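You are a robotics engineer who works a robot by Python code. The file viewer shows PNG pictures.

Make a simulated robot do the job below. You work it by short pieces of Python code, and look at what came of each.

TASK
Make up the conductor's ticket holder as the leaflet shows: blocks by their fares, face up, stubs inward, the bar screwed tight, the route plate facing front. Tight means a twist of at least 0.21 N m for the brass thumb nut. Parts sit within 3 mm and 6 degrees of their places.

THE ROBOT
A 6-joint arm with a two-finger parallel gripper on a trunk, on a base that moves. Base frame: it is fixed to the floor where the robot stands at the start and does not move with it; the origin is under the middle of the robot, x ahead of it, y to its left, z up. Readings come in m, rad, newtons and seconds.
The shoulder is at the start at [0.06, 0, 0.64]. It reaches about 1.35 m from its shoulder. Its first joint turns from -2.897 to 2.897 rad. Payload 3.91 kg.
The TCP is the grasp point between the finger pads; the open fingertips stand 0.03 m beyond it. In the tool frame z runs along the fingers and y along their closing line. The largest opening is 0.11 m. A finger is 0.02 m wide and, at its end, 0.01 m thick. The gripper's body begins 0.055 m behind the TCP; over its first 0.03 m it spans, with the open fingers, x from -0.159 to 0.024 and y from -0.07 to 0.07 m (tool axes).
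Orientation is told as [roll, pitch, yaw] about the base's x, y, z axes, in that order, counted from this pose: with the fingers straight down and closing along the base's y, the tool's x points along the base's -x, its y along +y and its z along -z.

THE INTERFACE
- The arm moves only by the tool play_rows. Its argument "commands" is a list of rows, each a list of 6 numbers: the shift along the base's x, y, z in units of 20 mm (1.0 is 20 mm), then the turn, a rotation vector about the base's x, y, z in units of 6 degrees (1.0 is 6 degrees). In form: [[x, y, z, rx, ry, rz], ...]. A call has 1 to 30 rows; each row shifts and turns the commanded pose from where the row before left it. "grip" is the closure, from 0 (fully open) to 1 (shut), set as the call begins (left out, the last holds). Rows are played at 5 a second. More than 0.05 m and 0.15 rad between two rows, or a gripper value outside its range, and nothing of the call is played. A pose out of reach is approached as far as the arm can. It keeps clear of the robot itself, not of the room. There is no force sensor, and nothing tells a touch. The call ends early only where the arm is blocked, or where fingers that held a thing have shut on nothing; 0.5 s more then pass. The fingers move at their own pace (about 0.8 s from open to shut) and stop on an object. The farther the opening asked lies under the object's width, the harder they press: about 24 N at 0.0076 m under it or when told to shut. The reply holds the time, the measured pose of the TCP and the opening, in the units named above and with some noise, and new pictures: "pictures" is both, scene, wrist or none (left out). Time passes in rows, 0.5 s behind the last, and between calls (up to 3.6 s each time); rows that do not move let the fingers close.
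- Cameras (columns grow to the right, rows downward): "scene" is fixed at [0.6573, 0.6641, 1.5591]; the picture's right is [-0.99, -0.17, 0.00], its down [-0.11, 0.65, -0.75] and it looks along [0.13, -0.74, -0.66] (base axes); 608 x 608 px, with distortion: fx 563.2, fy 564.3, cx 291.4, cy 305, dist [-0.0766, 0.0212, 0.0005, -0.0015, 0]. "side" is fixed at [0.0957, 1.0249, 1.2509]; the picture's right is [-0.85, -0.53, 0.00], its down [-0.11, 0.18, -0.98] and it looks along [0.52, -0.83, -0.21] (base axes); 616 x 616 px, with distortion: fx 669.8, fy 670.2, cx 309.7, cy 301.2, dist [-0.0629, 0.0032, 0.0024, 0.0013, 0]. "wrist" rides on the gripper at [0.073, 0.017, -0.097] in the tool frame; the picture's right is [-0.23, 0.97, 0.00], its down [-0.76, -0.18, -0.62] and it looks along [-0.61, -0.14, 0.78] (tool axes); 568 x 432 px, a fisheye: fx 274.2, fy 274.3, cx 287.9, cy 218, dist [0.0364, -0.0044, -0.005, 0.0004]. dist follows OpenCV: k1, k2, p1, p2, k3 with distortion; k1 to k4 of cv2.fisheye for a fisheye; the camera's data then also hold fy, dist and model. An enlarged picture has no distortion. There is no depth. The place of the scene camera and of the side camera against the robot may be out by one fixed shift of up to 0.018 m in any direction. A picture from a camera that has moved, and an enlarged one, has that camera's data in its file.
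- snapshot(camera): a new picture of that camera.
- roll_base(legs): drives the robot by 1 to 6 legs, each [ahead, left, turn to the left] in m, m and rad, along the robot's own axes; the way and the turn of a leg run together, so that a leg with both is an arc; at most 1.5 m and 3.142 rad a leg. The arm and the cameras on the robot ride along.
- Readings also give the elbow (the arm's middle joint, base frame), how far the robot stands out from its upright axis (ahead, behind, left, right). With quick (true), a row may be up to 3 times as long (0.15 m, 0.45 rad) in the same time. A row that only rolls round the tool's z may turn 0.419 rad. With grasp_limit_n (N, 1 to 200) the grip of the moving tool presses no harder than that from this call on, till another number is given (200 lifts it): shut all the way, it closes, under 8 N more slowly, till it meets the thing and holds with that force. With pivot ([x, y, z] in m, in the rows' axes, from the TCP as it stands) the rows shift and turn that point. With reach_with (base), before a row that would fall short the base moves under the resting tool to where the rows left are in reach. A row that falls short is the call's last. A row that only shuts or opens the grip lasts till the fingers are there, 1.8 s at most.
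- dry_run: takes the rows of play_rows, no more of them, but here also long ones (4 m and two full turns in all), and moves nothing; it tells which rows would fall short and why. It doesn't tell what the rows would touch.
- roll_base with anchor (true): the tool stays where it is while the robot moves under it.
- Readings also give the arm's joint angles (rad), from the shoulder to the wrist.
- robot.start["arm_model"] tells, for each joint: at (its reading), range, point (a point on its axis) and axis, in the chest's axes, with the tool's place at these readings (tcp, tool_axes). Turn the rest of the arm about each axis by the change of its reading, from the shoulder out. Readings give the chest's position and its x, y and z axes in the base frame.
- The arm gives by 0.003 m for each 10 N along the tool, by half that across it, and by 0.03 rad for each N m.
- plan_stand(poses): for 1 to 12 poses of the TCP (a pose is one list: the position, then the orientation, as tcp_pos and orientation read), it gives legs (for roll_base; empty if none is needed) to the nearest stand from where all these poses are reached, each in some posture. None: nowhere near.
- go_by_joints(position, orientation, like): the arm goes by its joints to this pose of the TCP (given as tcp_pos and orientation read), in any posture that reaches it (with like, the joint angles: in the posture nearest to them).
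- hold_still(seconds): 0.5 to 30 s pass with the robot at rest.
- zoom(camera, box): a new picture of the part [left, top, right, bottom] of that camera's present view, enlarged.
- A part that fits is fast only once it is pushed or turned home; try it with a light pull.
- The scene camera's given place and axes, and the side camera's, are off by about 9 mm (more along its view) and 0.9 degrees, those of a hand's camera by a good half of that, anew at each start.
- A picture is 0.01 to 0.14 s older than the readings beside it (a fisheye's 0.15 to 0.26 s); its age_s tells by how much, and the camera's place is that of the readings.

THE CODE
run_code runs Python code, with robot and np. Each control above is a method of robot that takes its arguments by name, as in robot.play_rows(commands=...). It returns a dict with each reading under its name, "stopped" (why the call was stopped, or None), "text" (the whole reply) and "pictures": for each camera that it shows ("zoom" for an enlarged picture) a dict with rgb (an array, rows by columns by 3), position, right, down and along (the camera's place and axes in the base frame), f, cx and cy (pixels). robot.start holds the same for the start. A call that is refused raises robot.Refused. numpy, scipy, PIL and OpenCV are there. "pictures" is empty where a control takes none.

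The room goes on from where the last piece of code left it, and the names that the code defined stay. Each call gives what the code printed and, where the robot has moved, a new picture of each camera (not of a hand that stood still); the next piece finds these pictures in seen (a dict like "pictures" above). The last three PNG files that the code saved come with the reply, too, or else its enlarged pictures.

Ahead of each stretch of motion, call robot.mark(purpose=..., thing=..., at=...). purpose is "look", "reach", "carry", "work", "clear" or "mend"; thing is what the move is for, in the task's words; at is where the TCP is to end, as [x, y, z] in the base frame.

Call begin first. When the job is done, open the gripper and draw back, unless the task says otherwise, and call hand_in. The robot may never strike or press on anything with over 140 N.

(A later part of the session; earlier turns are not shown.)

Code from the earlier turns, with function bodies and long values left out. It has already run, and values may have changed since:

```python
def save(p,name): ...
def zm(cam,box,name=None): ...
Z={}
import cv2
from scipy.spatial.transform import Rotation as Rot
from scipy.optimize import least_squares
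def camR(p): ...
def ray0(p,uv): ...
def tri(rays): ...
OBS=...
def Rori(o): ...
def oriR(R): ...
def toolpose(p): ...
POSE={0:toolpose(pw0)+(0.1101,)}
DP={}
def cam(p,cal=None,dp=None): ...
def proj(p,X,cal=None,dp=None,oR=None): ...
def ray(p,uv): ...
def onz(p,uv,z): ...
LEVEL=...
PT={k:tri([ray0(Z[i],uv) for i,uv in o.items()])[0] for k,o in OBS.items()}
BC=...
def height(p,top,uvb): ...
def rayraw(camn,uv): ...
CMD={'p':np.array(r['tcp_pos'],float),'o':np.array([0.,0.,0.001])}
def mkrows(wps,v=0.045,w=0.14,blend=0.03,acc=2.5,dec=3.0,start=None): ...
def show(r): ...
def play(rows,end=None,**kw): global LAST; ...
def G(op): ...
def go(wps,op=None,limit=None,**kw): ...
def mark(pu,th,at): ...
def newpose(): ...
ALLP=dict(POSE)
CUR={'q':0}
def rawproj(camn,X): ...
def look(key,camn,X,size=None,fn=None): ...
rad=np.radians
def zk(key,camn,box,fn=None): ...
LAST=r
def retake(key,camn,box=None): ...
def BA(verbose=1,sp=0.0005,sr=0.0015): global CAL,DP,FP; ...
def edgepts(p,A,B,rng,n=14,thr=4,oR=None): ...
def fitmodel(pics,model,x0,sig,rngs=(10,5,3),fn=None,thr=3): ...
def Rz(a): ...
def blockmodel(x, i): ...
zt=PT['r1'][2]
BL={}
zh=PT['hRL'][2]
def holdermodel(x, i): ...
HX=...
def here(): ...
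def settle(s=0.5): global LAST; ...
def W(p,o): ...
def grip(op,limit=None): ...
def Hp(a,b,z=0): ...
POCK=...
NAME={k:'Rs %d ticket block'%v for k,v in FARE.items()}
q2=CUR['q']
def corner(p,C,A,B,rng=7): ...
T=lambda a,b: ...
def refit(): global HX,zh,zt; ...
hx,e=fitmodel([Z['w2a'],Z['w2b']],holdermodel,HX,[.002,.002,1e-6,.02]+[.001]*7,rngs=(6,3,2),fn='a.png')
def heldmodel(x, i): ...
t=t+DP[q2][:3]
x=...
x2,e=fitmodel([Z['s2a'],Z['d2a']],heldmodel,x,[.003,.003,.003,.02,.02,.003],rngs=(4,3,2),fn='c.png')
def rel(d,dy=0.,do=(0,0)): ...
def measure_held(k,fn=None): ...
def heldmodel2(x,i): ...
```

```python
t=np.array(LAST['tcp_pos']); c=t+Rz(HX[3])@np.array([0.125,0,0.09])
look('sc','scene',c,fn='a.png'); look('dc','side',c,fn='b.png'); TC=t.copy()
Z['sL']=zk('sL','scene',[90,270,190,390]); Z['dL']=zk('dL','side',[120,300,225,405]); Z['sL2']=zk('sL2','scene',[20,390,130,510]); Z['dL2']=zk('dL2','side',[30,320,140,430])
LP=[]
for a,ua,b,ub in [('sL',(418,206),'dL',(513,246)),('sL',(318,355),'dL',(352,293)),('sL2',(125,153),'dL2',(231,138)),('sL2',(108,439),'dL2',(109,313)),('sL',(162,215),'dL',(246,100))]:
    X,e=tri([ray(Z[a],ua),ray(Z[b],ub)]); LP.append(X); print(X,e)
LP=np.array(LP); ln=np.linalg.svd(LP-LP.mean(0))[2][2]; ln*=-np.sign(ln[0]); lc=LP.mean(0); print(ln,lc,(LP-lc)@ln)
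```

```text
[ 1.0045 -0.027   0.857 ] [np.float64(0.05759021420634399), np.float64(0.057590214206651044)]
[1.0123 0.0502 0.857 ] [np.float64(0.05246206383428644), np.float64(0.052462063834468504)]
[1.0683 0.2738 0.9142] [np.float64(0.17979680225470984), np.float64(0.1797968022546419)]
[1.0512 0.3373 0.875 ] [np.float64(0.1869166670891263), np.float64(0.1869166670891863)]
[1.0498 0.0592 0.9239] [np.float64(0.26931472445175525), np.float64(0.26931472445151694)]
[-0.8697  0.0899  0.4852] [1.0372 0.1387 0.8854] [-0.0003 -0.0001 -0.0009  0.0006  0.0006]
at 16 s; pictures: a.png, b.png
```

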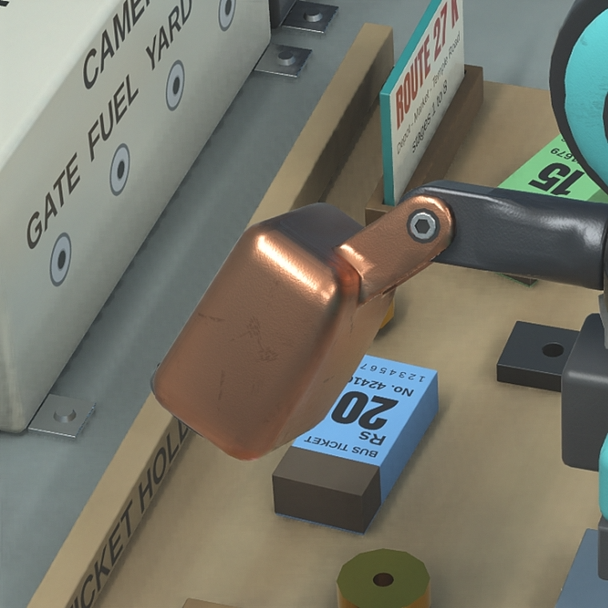

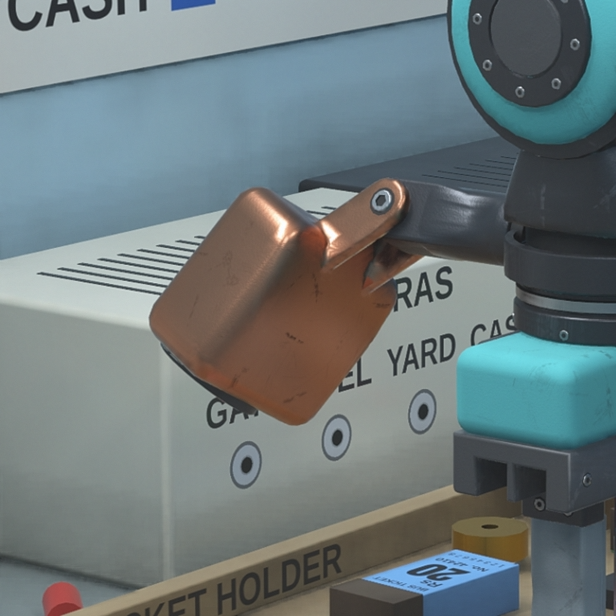

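```python
polys={'sc':[(150,385),(250,228),(325,202),(395,290),(330,420),(245,462)],'dc':[(148,322),(245,187),(268,187),(395,290),(390,320),(305,425),(285,425),(170,365)],
'g1':[(55,343),(62,320),(115,248),(160,262),(182,310),(130,389),(110,387),(70,365)],'g2':[(8,203),(28,190),(95,82),(110,80),(155,108),(150,150),(78,250),(30,232)]}
Gd=np.stack(np.meshgrid(np.arange(-0.22,-0.05,0.003),np.arange(-0.07,0.071,0.003),np.arange(-0.2,-0.04,0.003)),-1).reshape(-1,3); keep=np.ones(len(Gd),bool)
for k,pl in polys.items():
    t,R,_=ALLP[Z[k]['pose']]; m=np.zeros((700,700),np.uint8); cv2.fillPoly(m,[np.array(pl,np.int32)],1); m=cv2.dilate(m,np.ones((5,5)))
    uv=np.clip(proj(Z[k],t+Gd@R.T),0,699).astype(int); keep&=m[uv[:,1],uv[:,0]]>0
HULL=Gd[keep]; print(len(HULL),HULL.min(0),HULL.max(0))
b=BL['purple']
for pitch in (0,-5,-10):
  for off in (0,0.008):
    R=Rori([0,rad(pitch),b[3]+np.pi]); t=np.r_[b[:2],0.849]+Rz(b[3])@[off,0,0]
    print(pitch,off,((t+HULL@R.T-lc)@ln).min())
```

```text
10023 [-0.166 -0.067 -0.137] [-0.097  0.071 -0.05 ]
0 0 -0.0173732809420695
0 0.008 -0.012361290879105548
-5 0 -0.007379639364736616
-5 0.008 -0.0023676493017726653
-10 0 0.0030558688750885565
-10 0.008 0.00806785893805251
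at 16 s; pictures: none, as the robot has not moved
```

```python
polys['sc']=[(150,385),(156,368),(248,230),(275,213),(322,202),(350,215),(395,285),(392,310),(330,418),(295,445),(248,462),(232,457),(160,405)]
dirs=np.array([[np.cos(a),np.sin(a)] for a in np.linspace(0,2*np.pi,36,endpoint=False)])
S8=np.array([[a,b,c] for a in(-1,1) for b in(-1,1) for c in(-1,1)])
def boxc(x): return x[:3]+(S8*x[6:9])@Rot.from_rotvec(x[3:6]).as_matrix().T
def rs_(x):
    out=[]
    for k,pl in polys.items():
        t,R,_=ALLP[Z[k]['pose']]; X=t+boxc(x)@R.T; uv=proj(Z[k],X); o,Rc=cam(Z[k]); sc=Z[k]['f']/((X.mean(0)-o)@Rc[:,2])
        out.append((uv@dirs.T).max(0)+0.005*sc-(np.array(pl)@dirs.T).max(0))
    return np.concatenate(out)
rng_=np.random.default_rng(0); sol=[]
for i in range(12):
    s=least_squares(rs_,np.r_[-0.13,0,-0.095,rng_.normal(size=3),0.01,0.02,0.025],loss='soft_l1',f_scale=3,x_scale=[.01]*3+[.3]*3+[.01]*3); sol.append((s.cost,s.x))
sol.sort(key=lambda a:a[0])
for c_,x in sol[:3]: print(round(c_),x,boxc(x).min(0)-.005,boxc(x).max(0)+.005)
COP=boxc(sol[0][1]); print(COP)
for pitch in (0,-5,-10):
  for off in (0,0.008):
    R=Rori([0,rad(pitch),b[3]+np.pi]); t=np.r_[b[:2],0.849]+Rz(b[3])@[off,0,0]
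    print(pitch,off,((t+COP@R.T-lc)@ln).min()-0.005)
```

```text
863 [-0.1293  0.0193 -0.0945 -0.5401 -0.4514  0.0365  0.0149  0.0259  0.026 ] [-0.1609 -0.0229 -0.1384] [-0.0977  0.0615 -0.0506]
863 [-0.1293  0.0193 -0.0945 -0.5401 -0.4514  0.0365  0.0149  0.0259  0.026 ] [-0.1609 -0.0229 -0.1384] [-0.0977  0.0615 -0.0506]
863 [-0.1293  0.0193 -0.0945 -2.0785 -0.4129 -0.3511  0.0149  0.026   0.0259] [-0.1609 -0.0229 -0.1384] [-0.0977  0.0615 -0.0506]
[[-0.1338 -0.0179 -0.1073]
 [-0.1559  0.0075 -0.0676]
 [-0.1295  0.0266 -0.1334]
 [-0.1516  0.052  -0.0937]
 [-0.107  -0.0134 -0.0952]
 [-0.1291  0.012  -0.0556]
 [-0.1027  0.0311 -0.1213]
 [-0.1248  0.0565 -0.0817]]
0 0 0.030947894429793992
0 0.008 0.03595988449275794
-5 0 0.041480429525952184
-5 0.008 0.04649241958891613
-10 0 0.052426552995923845
-10 0.008 0.05743854305888779
at 16 s; pictures: none, as the robot has not moved
```

```python
CO=np.array([0.0005,-0.0005,0.])
ZGC=0.8477
def gyaw(k):
    y=BL[k][3]+(np.pi if POCK[k][0]>0 else 0); y=(y+np.pi)%(2*np.pi)-np.pi
    az=np.arctan2(BL[k][1],BL[k][0]-0.06)
    if abs(-y+az)>2.95: y-=np.sign(y)*2*np.pi
    return y
def arc(p1,y1,zc,f0=0.04,f1=0.0,blend=0.03):
    p0,y0=CMD['p'],CMD['o'][2]; d=y1-y0
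    return [(np.r_[p0[:2],zc],y0+np.clip(d,-f0,f0)),(np.r_[p1[:2],zc],y1-np.clip(d,-f1,f1)),(np.array(p1),y1)]
def release(k,op=0.042):
    mark('clear',NAME.get(k,k),CMD['p']); grip(op)
def pick(k,zc=0.905):
    g=np.r_[BL[k][:2],ZGC]+CO
    mark('reach',NAME[k],g); go(arc(g,gyaw(k),zc,f0=0.0),blend=0.03)
    r=grip(0.0); assert 0.029<r['opening']<0.034
def carry(k,zc=0.917):
    h=np.r_[Hp(*POCK[k])[:2],0.8645]+CO
    mark('carry',NAME[k],h-[0,0,0.01]); go(arc(h,HX[3],zc),blend=0.03); settle(); return measure_held(k,'a.png')
def seat(k,m):
    x,d,dy=m; dz=d[2]+0.0113
    assert np.abs(d[:2]).max()<0.004 and abs(dy)<0.04 and -0.016<dz<-0.006
    go([rel([d[0],d[1],dz+0.0075],dy),rel([d[0],d[1],dz],dy)],v=0.008,blend=0.001); newpose(); return measure_held(k,'b.png')
release('red'); pick('purple')
look('sy','scene',Hp(*POCK['red']),fn='b.png');
x,e=fitmodel([Z['sy']],blockmodel,np.r_[Hp(*POCK['red'],0.0115),HX[3]+np.pi,.07,.032,.016],[.003,.003,1e-6,.03,.001,.001,.001],rngs=(5,3,2)); print(x,e,Hp(*POCK['red']))
```

```text
t 17.3 tcp [ 0.7292 -0.0797  0.8556] err mm [-0.8  0.2  2.7] ori [0.002, 0.004, -0.087] cmd [ 0.      0.     -0.0864] open 0.0418 j7 -0.031 stopped None
t 20.0 tcp [0.9032 0.1054 0.8494] err mm [0.2 3.4 1.7] ori [0.002, 0.002, 0.665] cmd [0.    0.    0.669] open 0.0418 j7 -0.545 stopped None
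t 20.7 tcp [0.9032 0.1059 0.8495] err mm [0.2 3.9 1.8] ori [0.002, 0.004, 0.665] cmd [0.    0.    0.669] open 0.031 j7 -0.543 stopped None
[ 0.7298 -0.0788  0.835   3.0666  0.0707  0.0322  0.016 ] (94, 0.23, 0.99) [ 0.7295 -0.0787  0.8235]
at 21 s; pictures: scene, wrist, side, b.png
```

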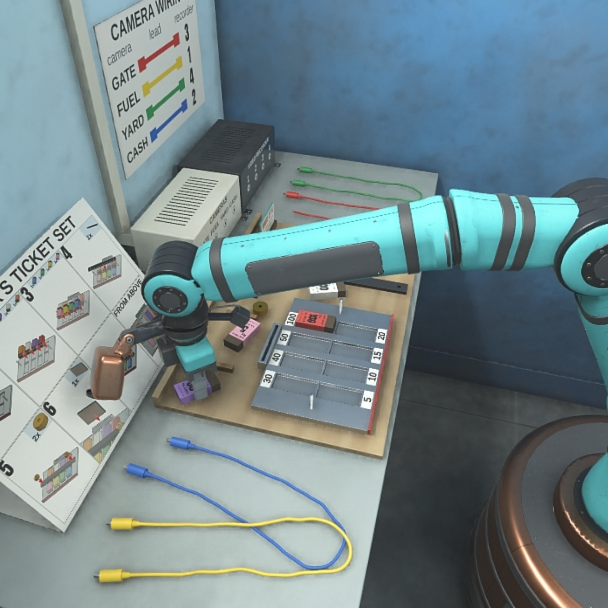

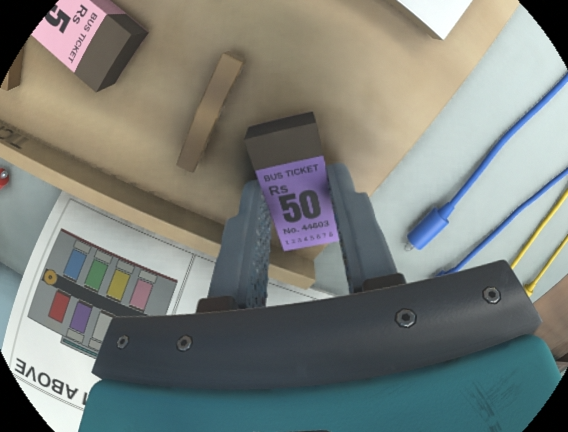

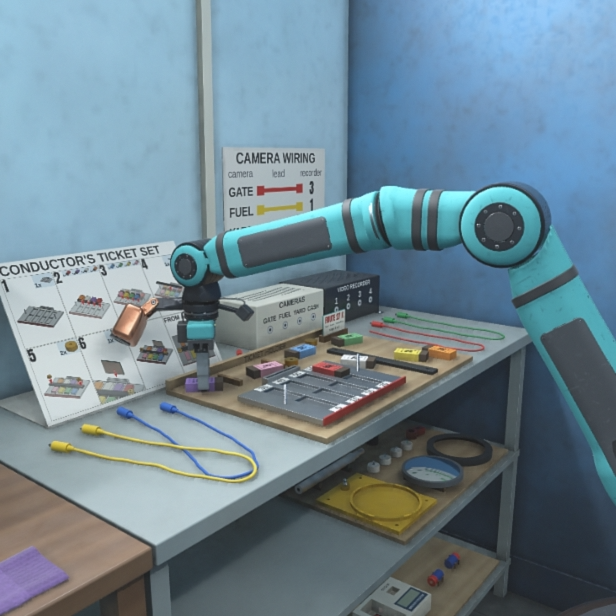

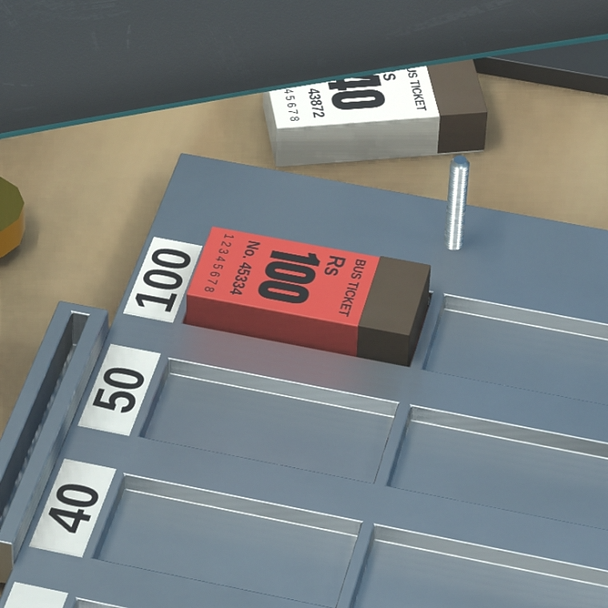

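```python
m=carry('purple',zc=0.905)
```

```text
t 23.0 tcp [ 0.7346 -0.027   0.8664] err mm [0.2 2.4 1.9] ori [-0.002, 0.003, -0.088] cmd [ 0.      0.     -0.0873] open 0.031 j7 0.047 stopped None
at [ 0.7334 -0.0273  0.8655] [-0.0015  0.0034 -0.086 ] open 0.031 off mm [ 1. -2. -1.] [ 0.0015 -0.0034 -0.0013] read-cam [1.2 0.3 0.9]
purple held [ 0.7332 -0.0276  0.8445  3.0649 -0.008   0.0123] (213, 0.29, 0.93) need mm [ 0.75 -1.26] yaw -0.0106 top over rim mm 21.0 tcp-block [ 1.4  0.6 21.9]
at 24 s; pictures: scene, wrist, side, a.png
```

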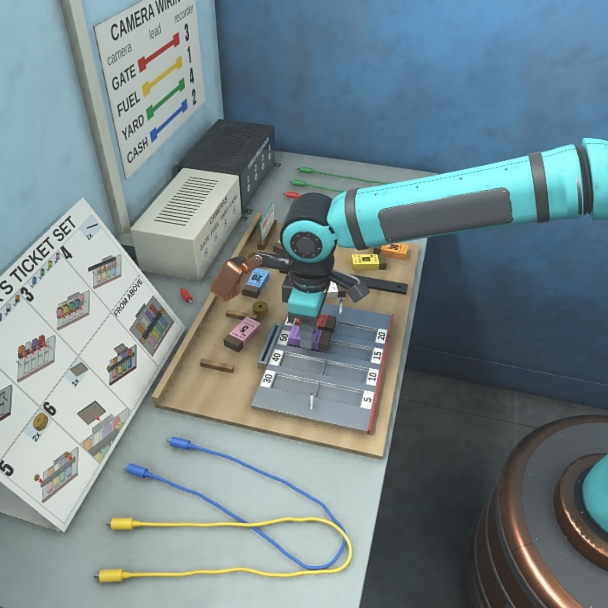

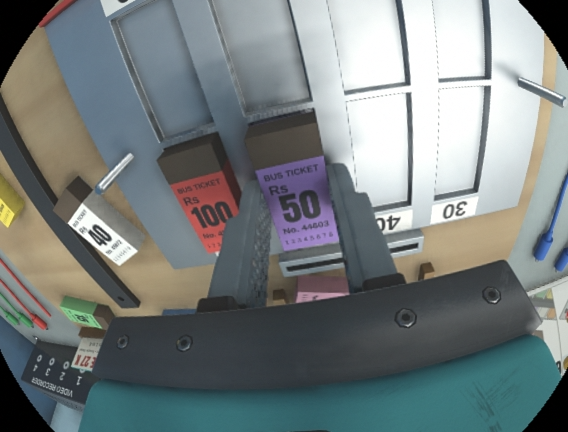

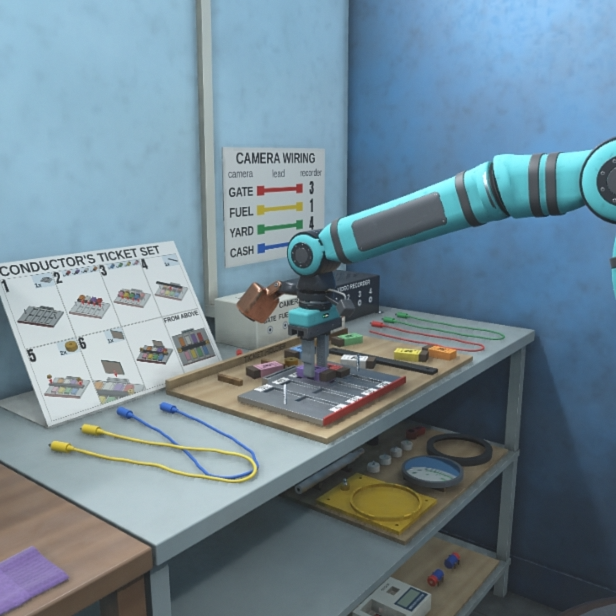

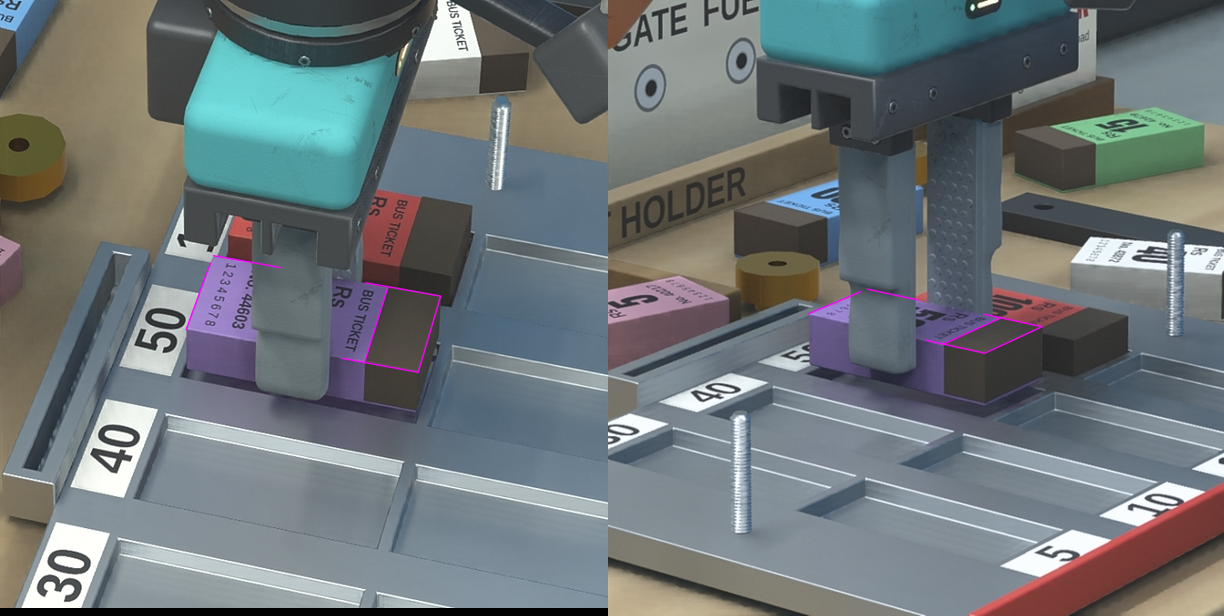

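```python
m=seat('purple',(m[0],m[1],m[2]*0.5))
```

```text
t 24.7 tcp [ 0.7344 -0.0289  0.8566] err mm [-0.8  1.7  1.8] ori [-0.001, 0.004, -0.095] cmd [ 0.      0.     -0.0926] open 0.031 j7 0.052 stopped None
purple held [ 0.7333 -0.0287  0.8357  3.0561 -0.0108  0.0085] (211, 0.34, 0.89) need mm [ 0.65 -0.2 ] yaw -0.0019 top over rim mm 12.3 tcp-block [ 1.1 -0.2 20.9]
at 25 s; pictures: scene, wrist, side, b.png
```

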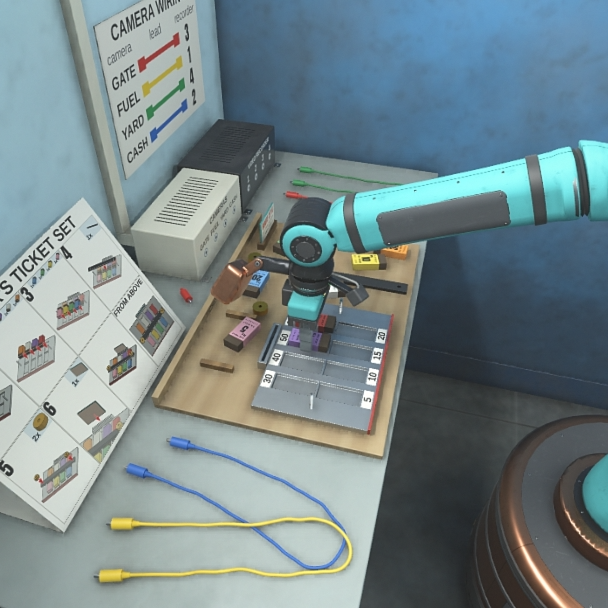

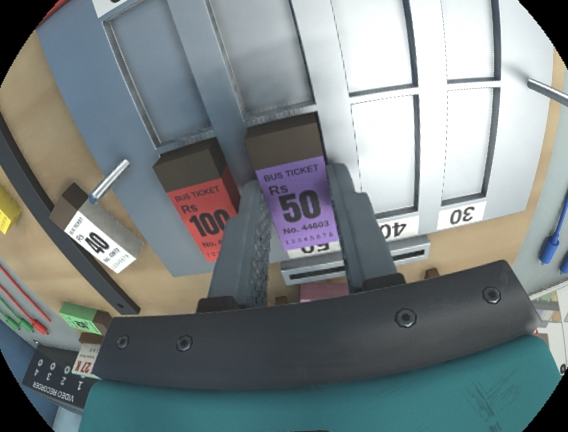

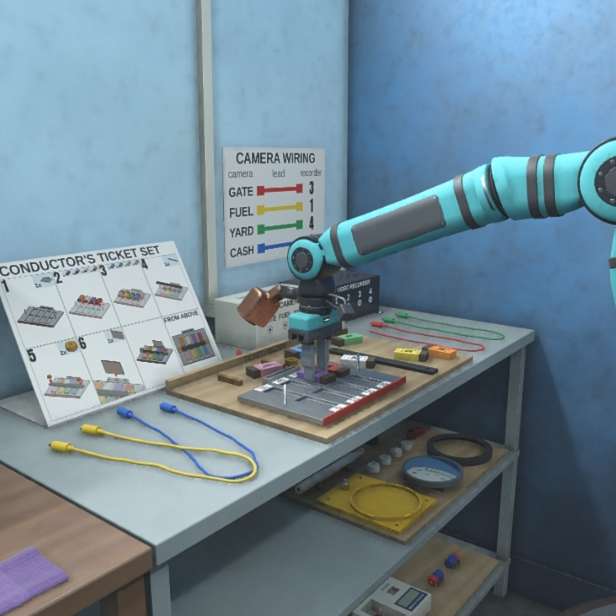

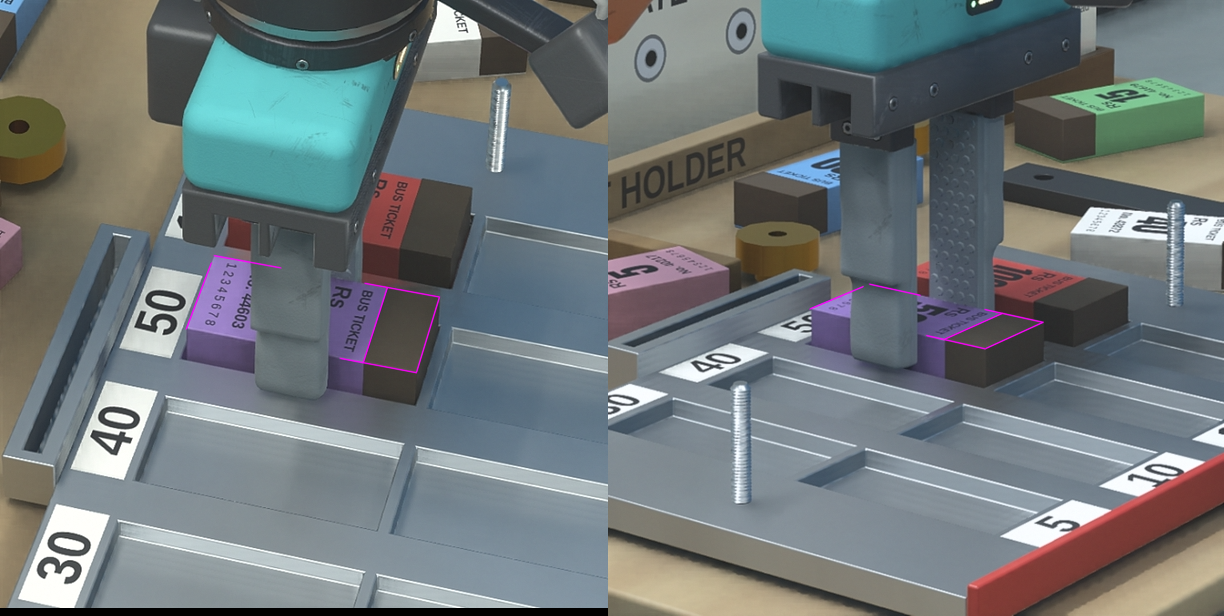

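```python
def co(p): return np.array([0.0008,-(0.002+0.008*p[1]),0.])
def pick(k,zc=0.905):
    g=np.r_[BL[k][:2],ZGC]; g+=co(g)
    mark('reach',NAME[k],g); go(arc(g,gyaw(k),zc,f0=0.0),blend=0.03)
    r=grip(0.0); assert 0.029<r['opening']<0.034
def carry(k,zc=0.917):
    h=np.r_[Hp(*POCK[k])[:2],0.8645]; h+=co(h)
    mark('carry',NAME[k],h-[0,0,0.01]); go(arc(h,HX[3]-0.003,zc),blend=0.03); settle(); return measure_held(k,'a.png')
def seat(k,m):
    x,d,dy=m; dz=d[2]+0.0108; dy*=0.5
    assert np.abs(d[:2]).max()<0.004 and abs(dy)<0.04 and -0.016<dz<-0.006
    go([rel([d[0],d[1],dz+0.008],dy),rel([d[0],d[1],dz],dy)],v=0.008,blend=0.001); newpose(); return measure_held(k,'b.png')
print(gyaw('white'))
release('purple'); pick('white'); m=carry('white')
```

```text
0.3034617741174408
t 25.2 tcp [ 0.7344 -0.0292  0.8563] err mm [-0.8  1.4  1.5] ori [-0.001, 0.005, -0.095] cmd [ 0.      0.     -0.0926] open 0.0417 j7 0.052 stopped None
t 27.7 tcp [ 0.722  -0.1799  0.8492] err mm [-0.8  1.6  1.5] ori [0.005, -0.002, 0.304] cmd [0.     0.     0.3035] open 0.0417 j7 -0.574 stopped None
t 28.5 tcp [ 0.722  -0.1796  0.8491] err mm [-0.8  1.9  1.4] ori [0.007, -0.004, 0.304] cmd [0.     0.     0.3035] open 0.031 j7 -0.574 stopped None
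t 31.4 tcp [0.7375 0.0207 0.8663] err mm [-1.6  1.9  1.8] ori [-0.003, 0.004, -0.092] cmd [ 0.      0.     -0.0903] open 0.031 j7 0.126 stopped None
at [0.7383 0.0203 0.8658] [-0.0034  0.0029 -0.0886] open 0.031 off mm [ 0.7 -1.5 -1.3] [ 0.0034 -0.0029 -0.0018] read-cam [-0.4  0.9  0.2]
white held [ 0.7383  0.0203  0.845   3.0467 -0.0116  0.0159] (207, 0.32, 0.91) need mm [-0.08  0.64] yaw 0.0076 top over rim mm 21.5 tcp-block [-0.4  0.9 21. ]
at 32 s; pictures: scene, wrist, side, a.png
```

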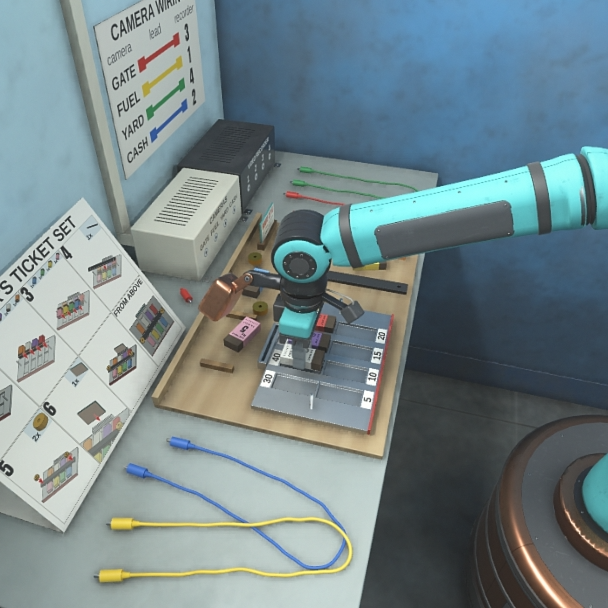

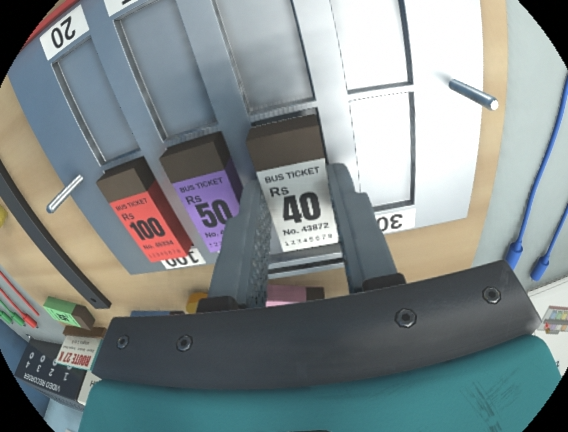

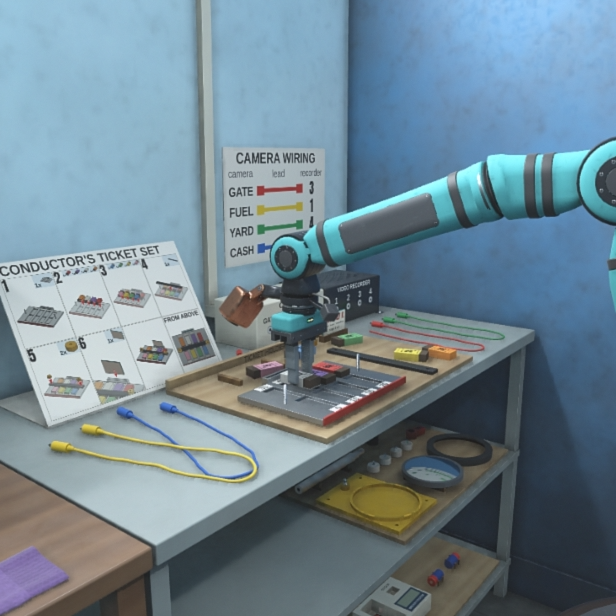

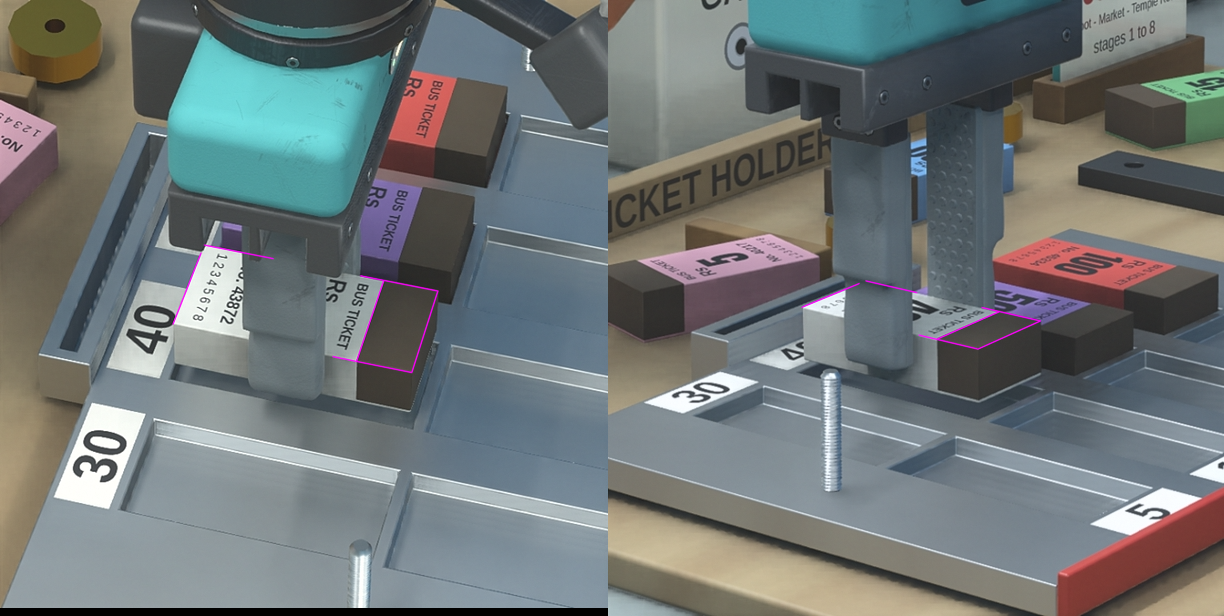

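```python
m=seat('white',m)
g=np.r_[BL['orange'][:2],ZGC]; h=np.r_[Hp(*POCK['orange'])[:2],0.855]
rows=[list(np.r_[(g-CMD['p'])/0.02,0,0,np.degrees(BL['orange'][3]-CMD['o'][2])/6])]+[list(np.r_[(h-g)/0.02/8,0,0,np.degrees(HX[3]+np.pi-BL['orange'][3])/6/8])]*8+[[0,0,0,0,0,0.15]]*4
print(robot.dry_run(commands=[[float(v) for v in r_] for r_ in rows])['text'])
```

```text
t 33.0 tcp [0.7386 0.0213 0.8567] err mm [-0.4  1.9  2.9] ori [0.0, 0.004, -0.087] cmd [ 0.      0.     -0.0865] open 0.031 j7 0.119 stopped None
white held [ 0.7389  0.0207  0.8353  3.0491 -0.0124  0.0138] (211, 0.33, 0.85) need mm [-0.64  0.21] yaw 0.0051 top over rim mm 11.8 tcp-block [-0.3  0.6 21.4]
every row is in reach
at 33 s; pictures: scene, wrist, side, b.png
```

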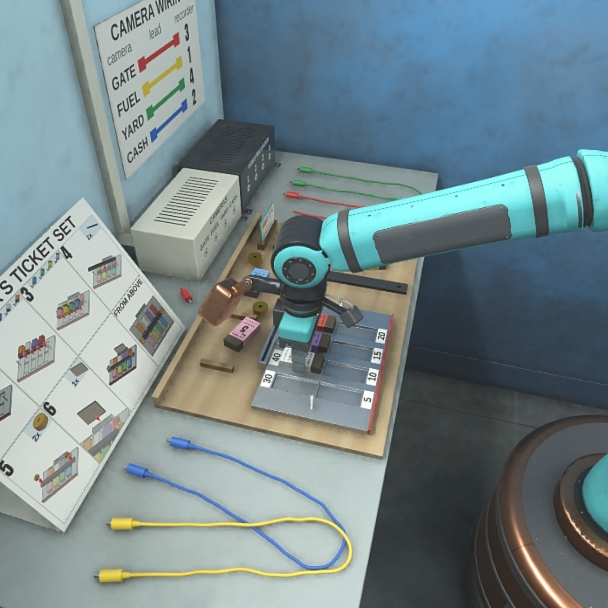

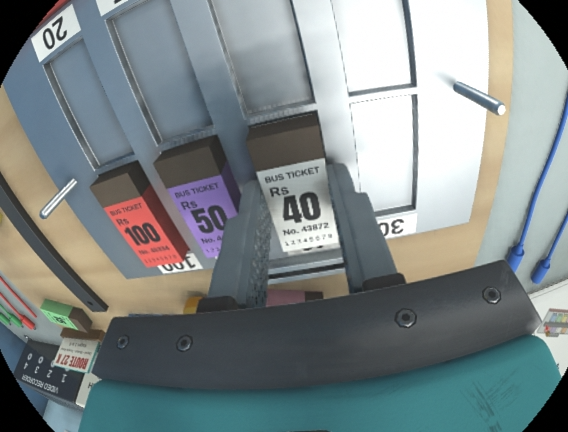

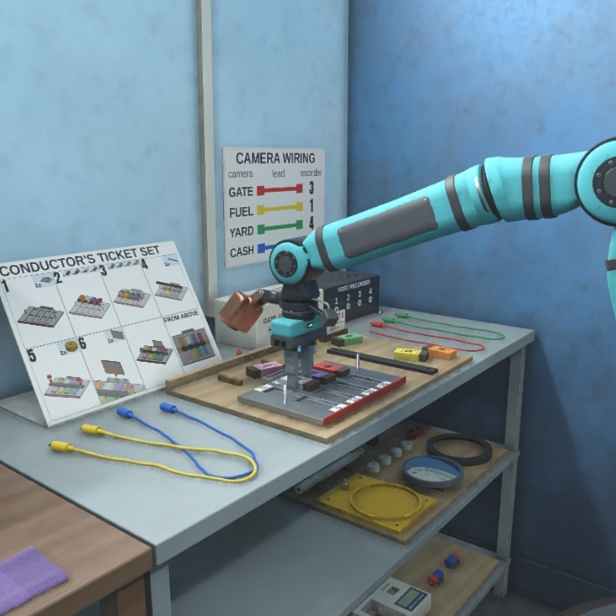

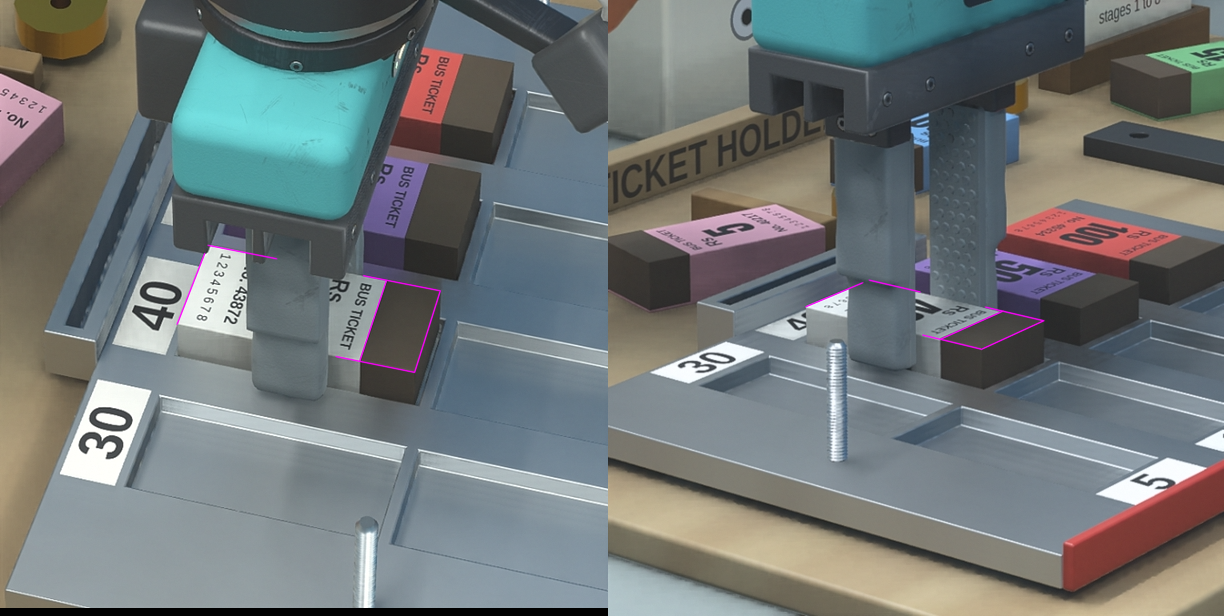

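```python
release('white')
k='orange'; b=BL[k]; g=np.r_[b[:2],ZGC]+Rz(b[3])@[-0.009,0,0]; g+=co(g)
mark('reach',NAME[k],g); go(arc(g,b[3],0.91,f0=0.0),blend=0.03)
r=grip(0.0); assert 0.029<r['opening']<0.034
h=np.r_[Hp(0.047,0.075)[:2],0.8645]; h+=co(h)
mark('carry',NAME[k],h-[0,0,0.01]); rows,end=mkrows(arc(h,HX[3]+np.pi-0.002,0.92,f0=0.0),w=0.147,blend=0.03); print(len(rows)); play(rows,end); settle()
def measure_held(k,fn=None,off=0.):
    t=np.array(LAST['tcp_pos']); sd=HX[3]+(np.pi if POCK[k][0]>0 else 0); t=t+Rz(sd)@[GOFF.get(k,0),0,0]
    look('sx','scene',t-[0,0,0.02]); look('dx','side',t-[0,0,0.02])
    x,e=fitmodel([Z['sx'],Z['dx']],heldmodel if POCK[k][0]>0 else heldmodel2,np.r_[t-[0,0,0.021],sd,0,0],[.003,.003,.003,.02,.02,.003],rngs=(7,4,2),fn=fn)
    d=Hp(*POCK[k])-x[:3]; print(k,'held',x,e,'need mm',np.round(d[:2]*1000,2),'yaw',round(sd-x[3],4),'top over rim mm',round(-d[2]*1000,1),'tcp-block',np.round((t-x[:3])*1000,1)); return x,d,sd-x[3]
GOFF={'orange':0.009}
m=measure_held(k,'a.png')
```

```text
t 33.6 tcp [0.7385 0.0209 0.8563] err mm [-0.5  1.5  2.5] ori [0.0, 0.003, -0.087] cmd [ 0.      0.     -0.0865] open 0.0419 j7 0.119 stopped None
t 37.3 tcp [ 0.5934 -0.3382  0.85  ] err mm [-1.4 -1.1  2.3] ori [0.0, 0.0, -0.147] cmd [ 0.      0.     -0.1495] open 0.0419 j7 -0.417 stopped None
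t 37.9 tcp [ 0.593  -0.3365  0.8504] err mm [-1.8  0.6  2.7] ori [0.0, 0.0, -0.147] cmd [ 0.      0.     -0.1495] open 0.0308 j7 -0.415 stopped None
26
t 44.3 tcp [0.752  0.0697 0.8663] err mm [-0.4  2.3  1.8] ori [0.005, 0.0, 3.049] cmd [0.     0.     3.0523] open 0.0308 j7 -2.948 stopped None
at [0.7525 0.0674 0.866 ] [ 0.0039 -0.0002  3.0507] open 0.0308 off mm [-0.1  0.  -1.5] [-0.0039  0.0002  0.0015] read-cam [-1.1 -0.1  0.3]
orange held [ 0.7438  0.0695  0.8445  3.051  -0.004   0.0122] (198, 0.37, 0.84) need mm [-1.15  1.29] yaw 0.0033 top over rim mm 21.0 tcp-block [-1.3 -1.4 21.8]
at 45 s; pictures: scene, wrist, side, a.png
```

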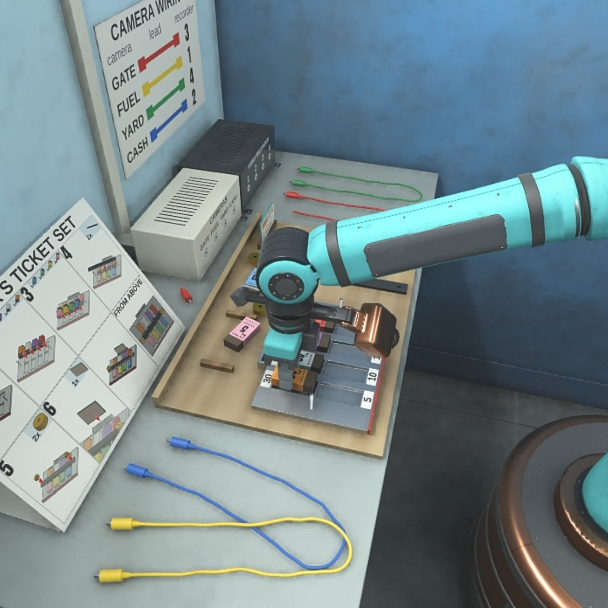

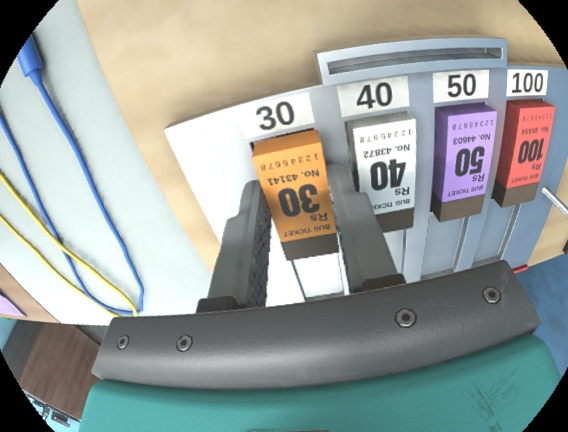

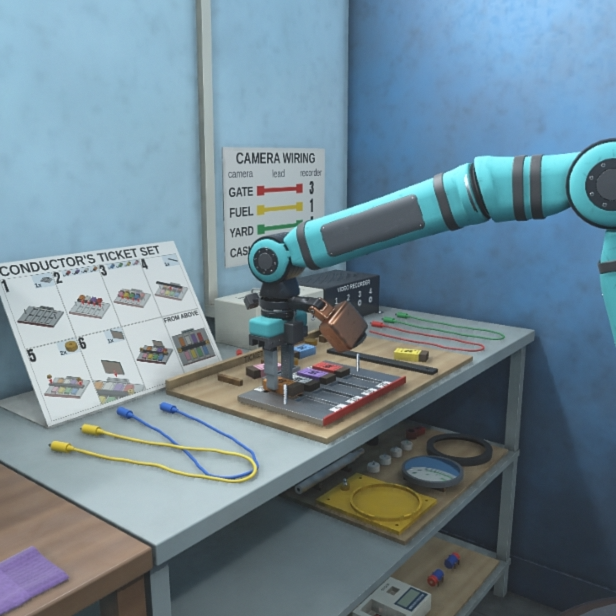

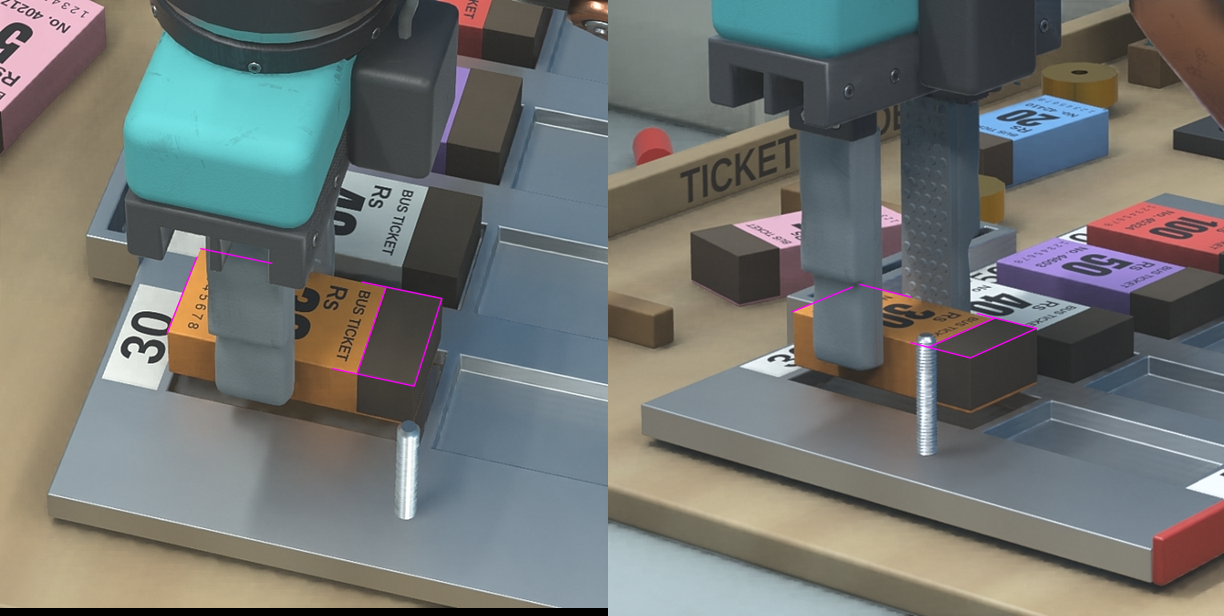

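```python
zk('w5a','wrist',[305,30,420,145],'a.png'); zk('w5b','wrist',[420,30,535,145],'c.png'); q5=CUR['q']
m=seat('orange',m)
```

```text
t 46.1 tcp [0.7503 0.0699 0.8574] err mm [-0.9  1.2  3.1] ori [-0.003, 0.0, 3.053] cmd [0.     0.     3.0539] open 0.0308 j7 -2.953 stopped None
orange held [ 0.7425  0.0711  0.8351  3.0513 -0.005   0.0015] (199, 0.33, 0.91) need mm [ 0.17 -0.3 ] yaw 0.003 top over rim mm 11.7 tcp-block [-1.1 -0.4 22.3]
at 46 s; pictures: scene, wrist, side, a.png, c.png, b.png
```

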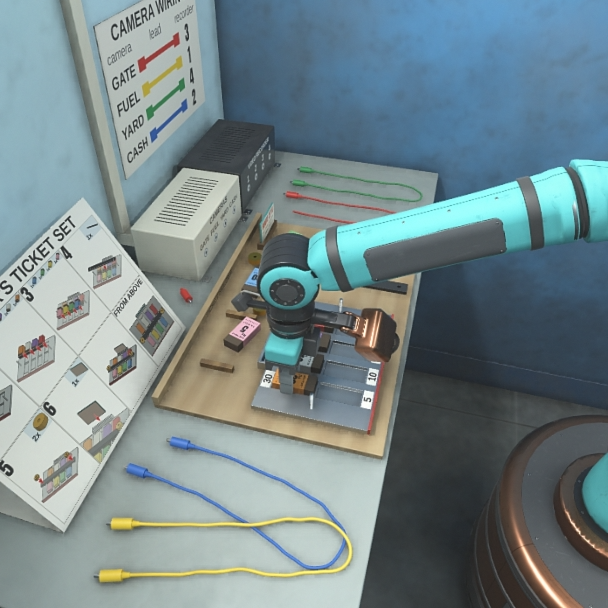

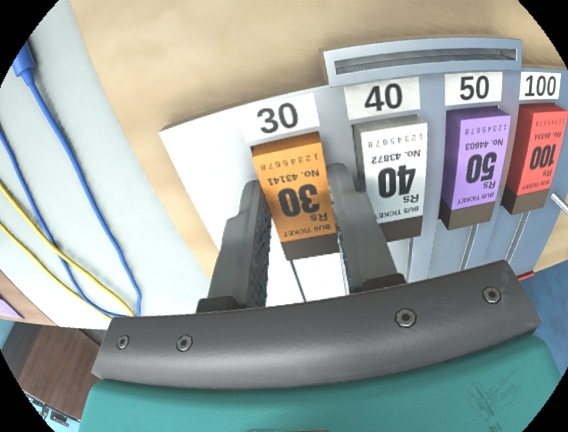

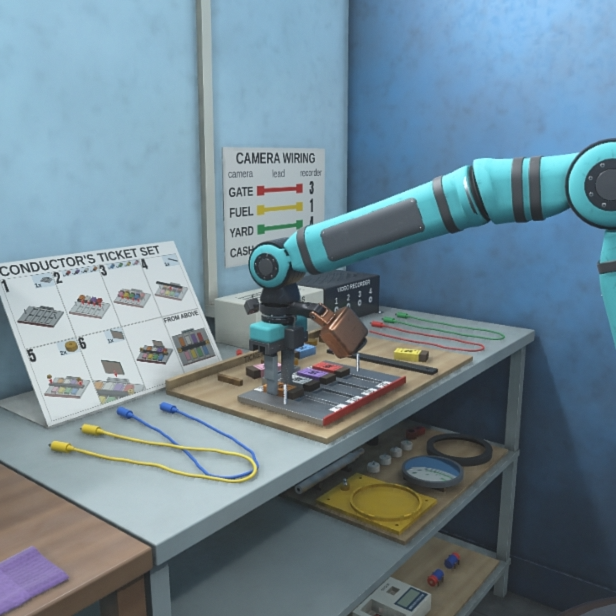

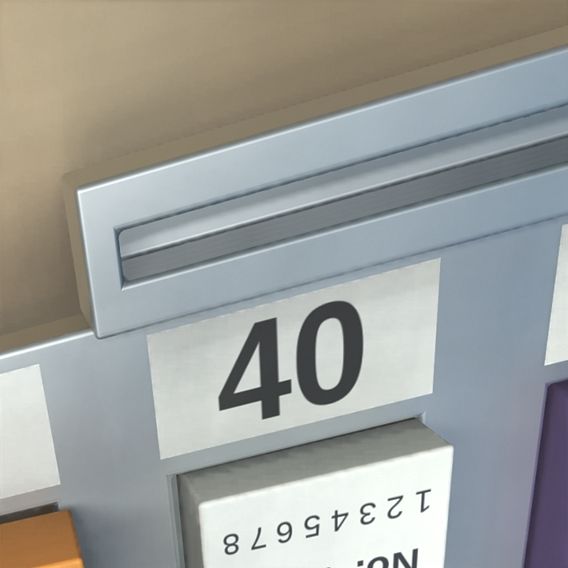

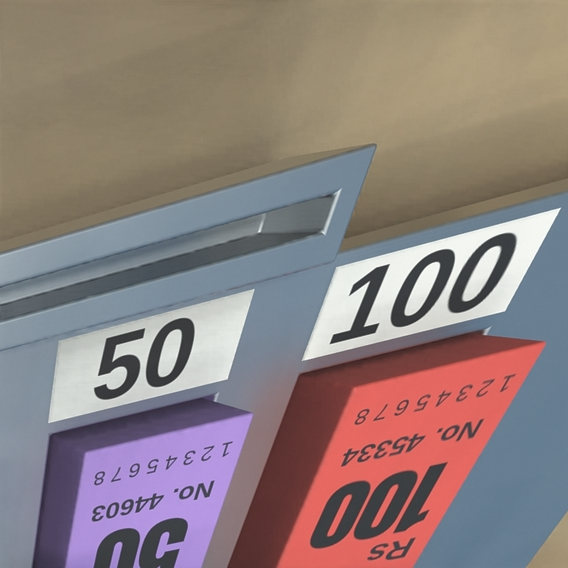

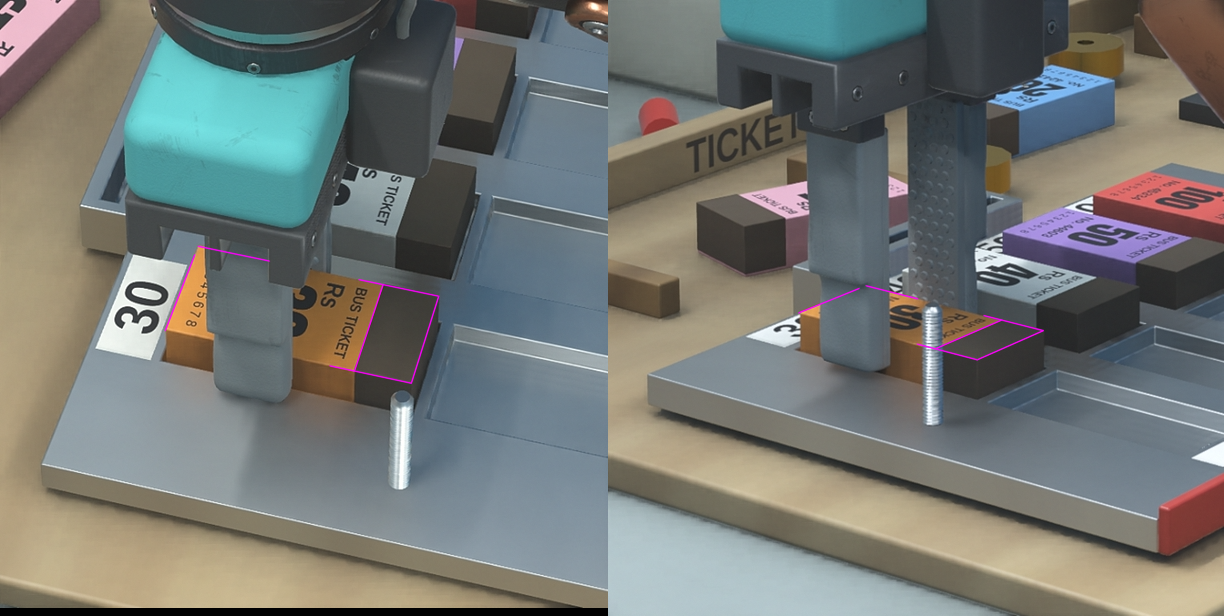

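```python
print(gyaw('blue'))
release('orange'); pick('blue',zc=0.91); m=carry('blue',zc=0.92)
```

```text
1.4072272537213104
t 46.7 tcp [0.7508 0.0687 0.8561] err mm [-0.4 -0.   1.8] ori [-0.003, -0.002, 3.055] cmd [0.     0.     3.0539] open 0.0422 j7 -2.957 stopped None
t 51.1 tcp [ 0.8649 -0.1792  0.8507] err mm [-1.9 -1.6  3. ] ori [-0.003, -0.004, 1.407] cmd [0.     0.     1.4072] open 0.0422 j7 -1.627 stopped None
t 51.7 tcp [ 0.8658 -0.177   0.8492] err mm [-1.   0.6  1.5] ori [-0.001, -0.004, 1.407] cmd [0.     0.     1.4072] open 0.031 j7 -1.625 stopped None
t 55.4 tcp [ 0.6534 -0.0737  0.8662] err mm [-1.2 -0.2  1.7] ori [-0.003, 0.002, -0.089] cmd [ 0.      0.     -0.0903] open 0.031 j7 -0.033 stopped None
at [ 0.6538 -0.0736  0.8658] [-0.0006  0.0023 -0.0862] open 0.031 off mm [ 0.9  0.1 -1.3] [ 0.0006 -0.0023 -0.0041] read-cam [-0.3 -0.1  0.4]
blue held [ 0.6545 -0.0734  0.8443 -0.0858 -0.0021 -0.0062] (183, 0.19, 0.95) need mm [-0.65  1.32] yaw -0.0015 top over rim mm 20.8 tcp-block [-1.  -0.3 21.9]
at 56 s; pictures: scene, wrist, side, a.png
```

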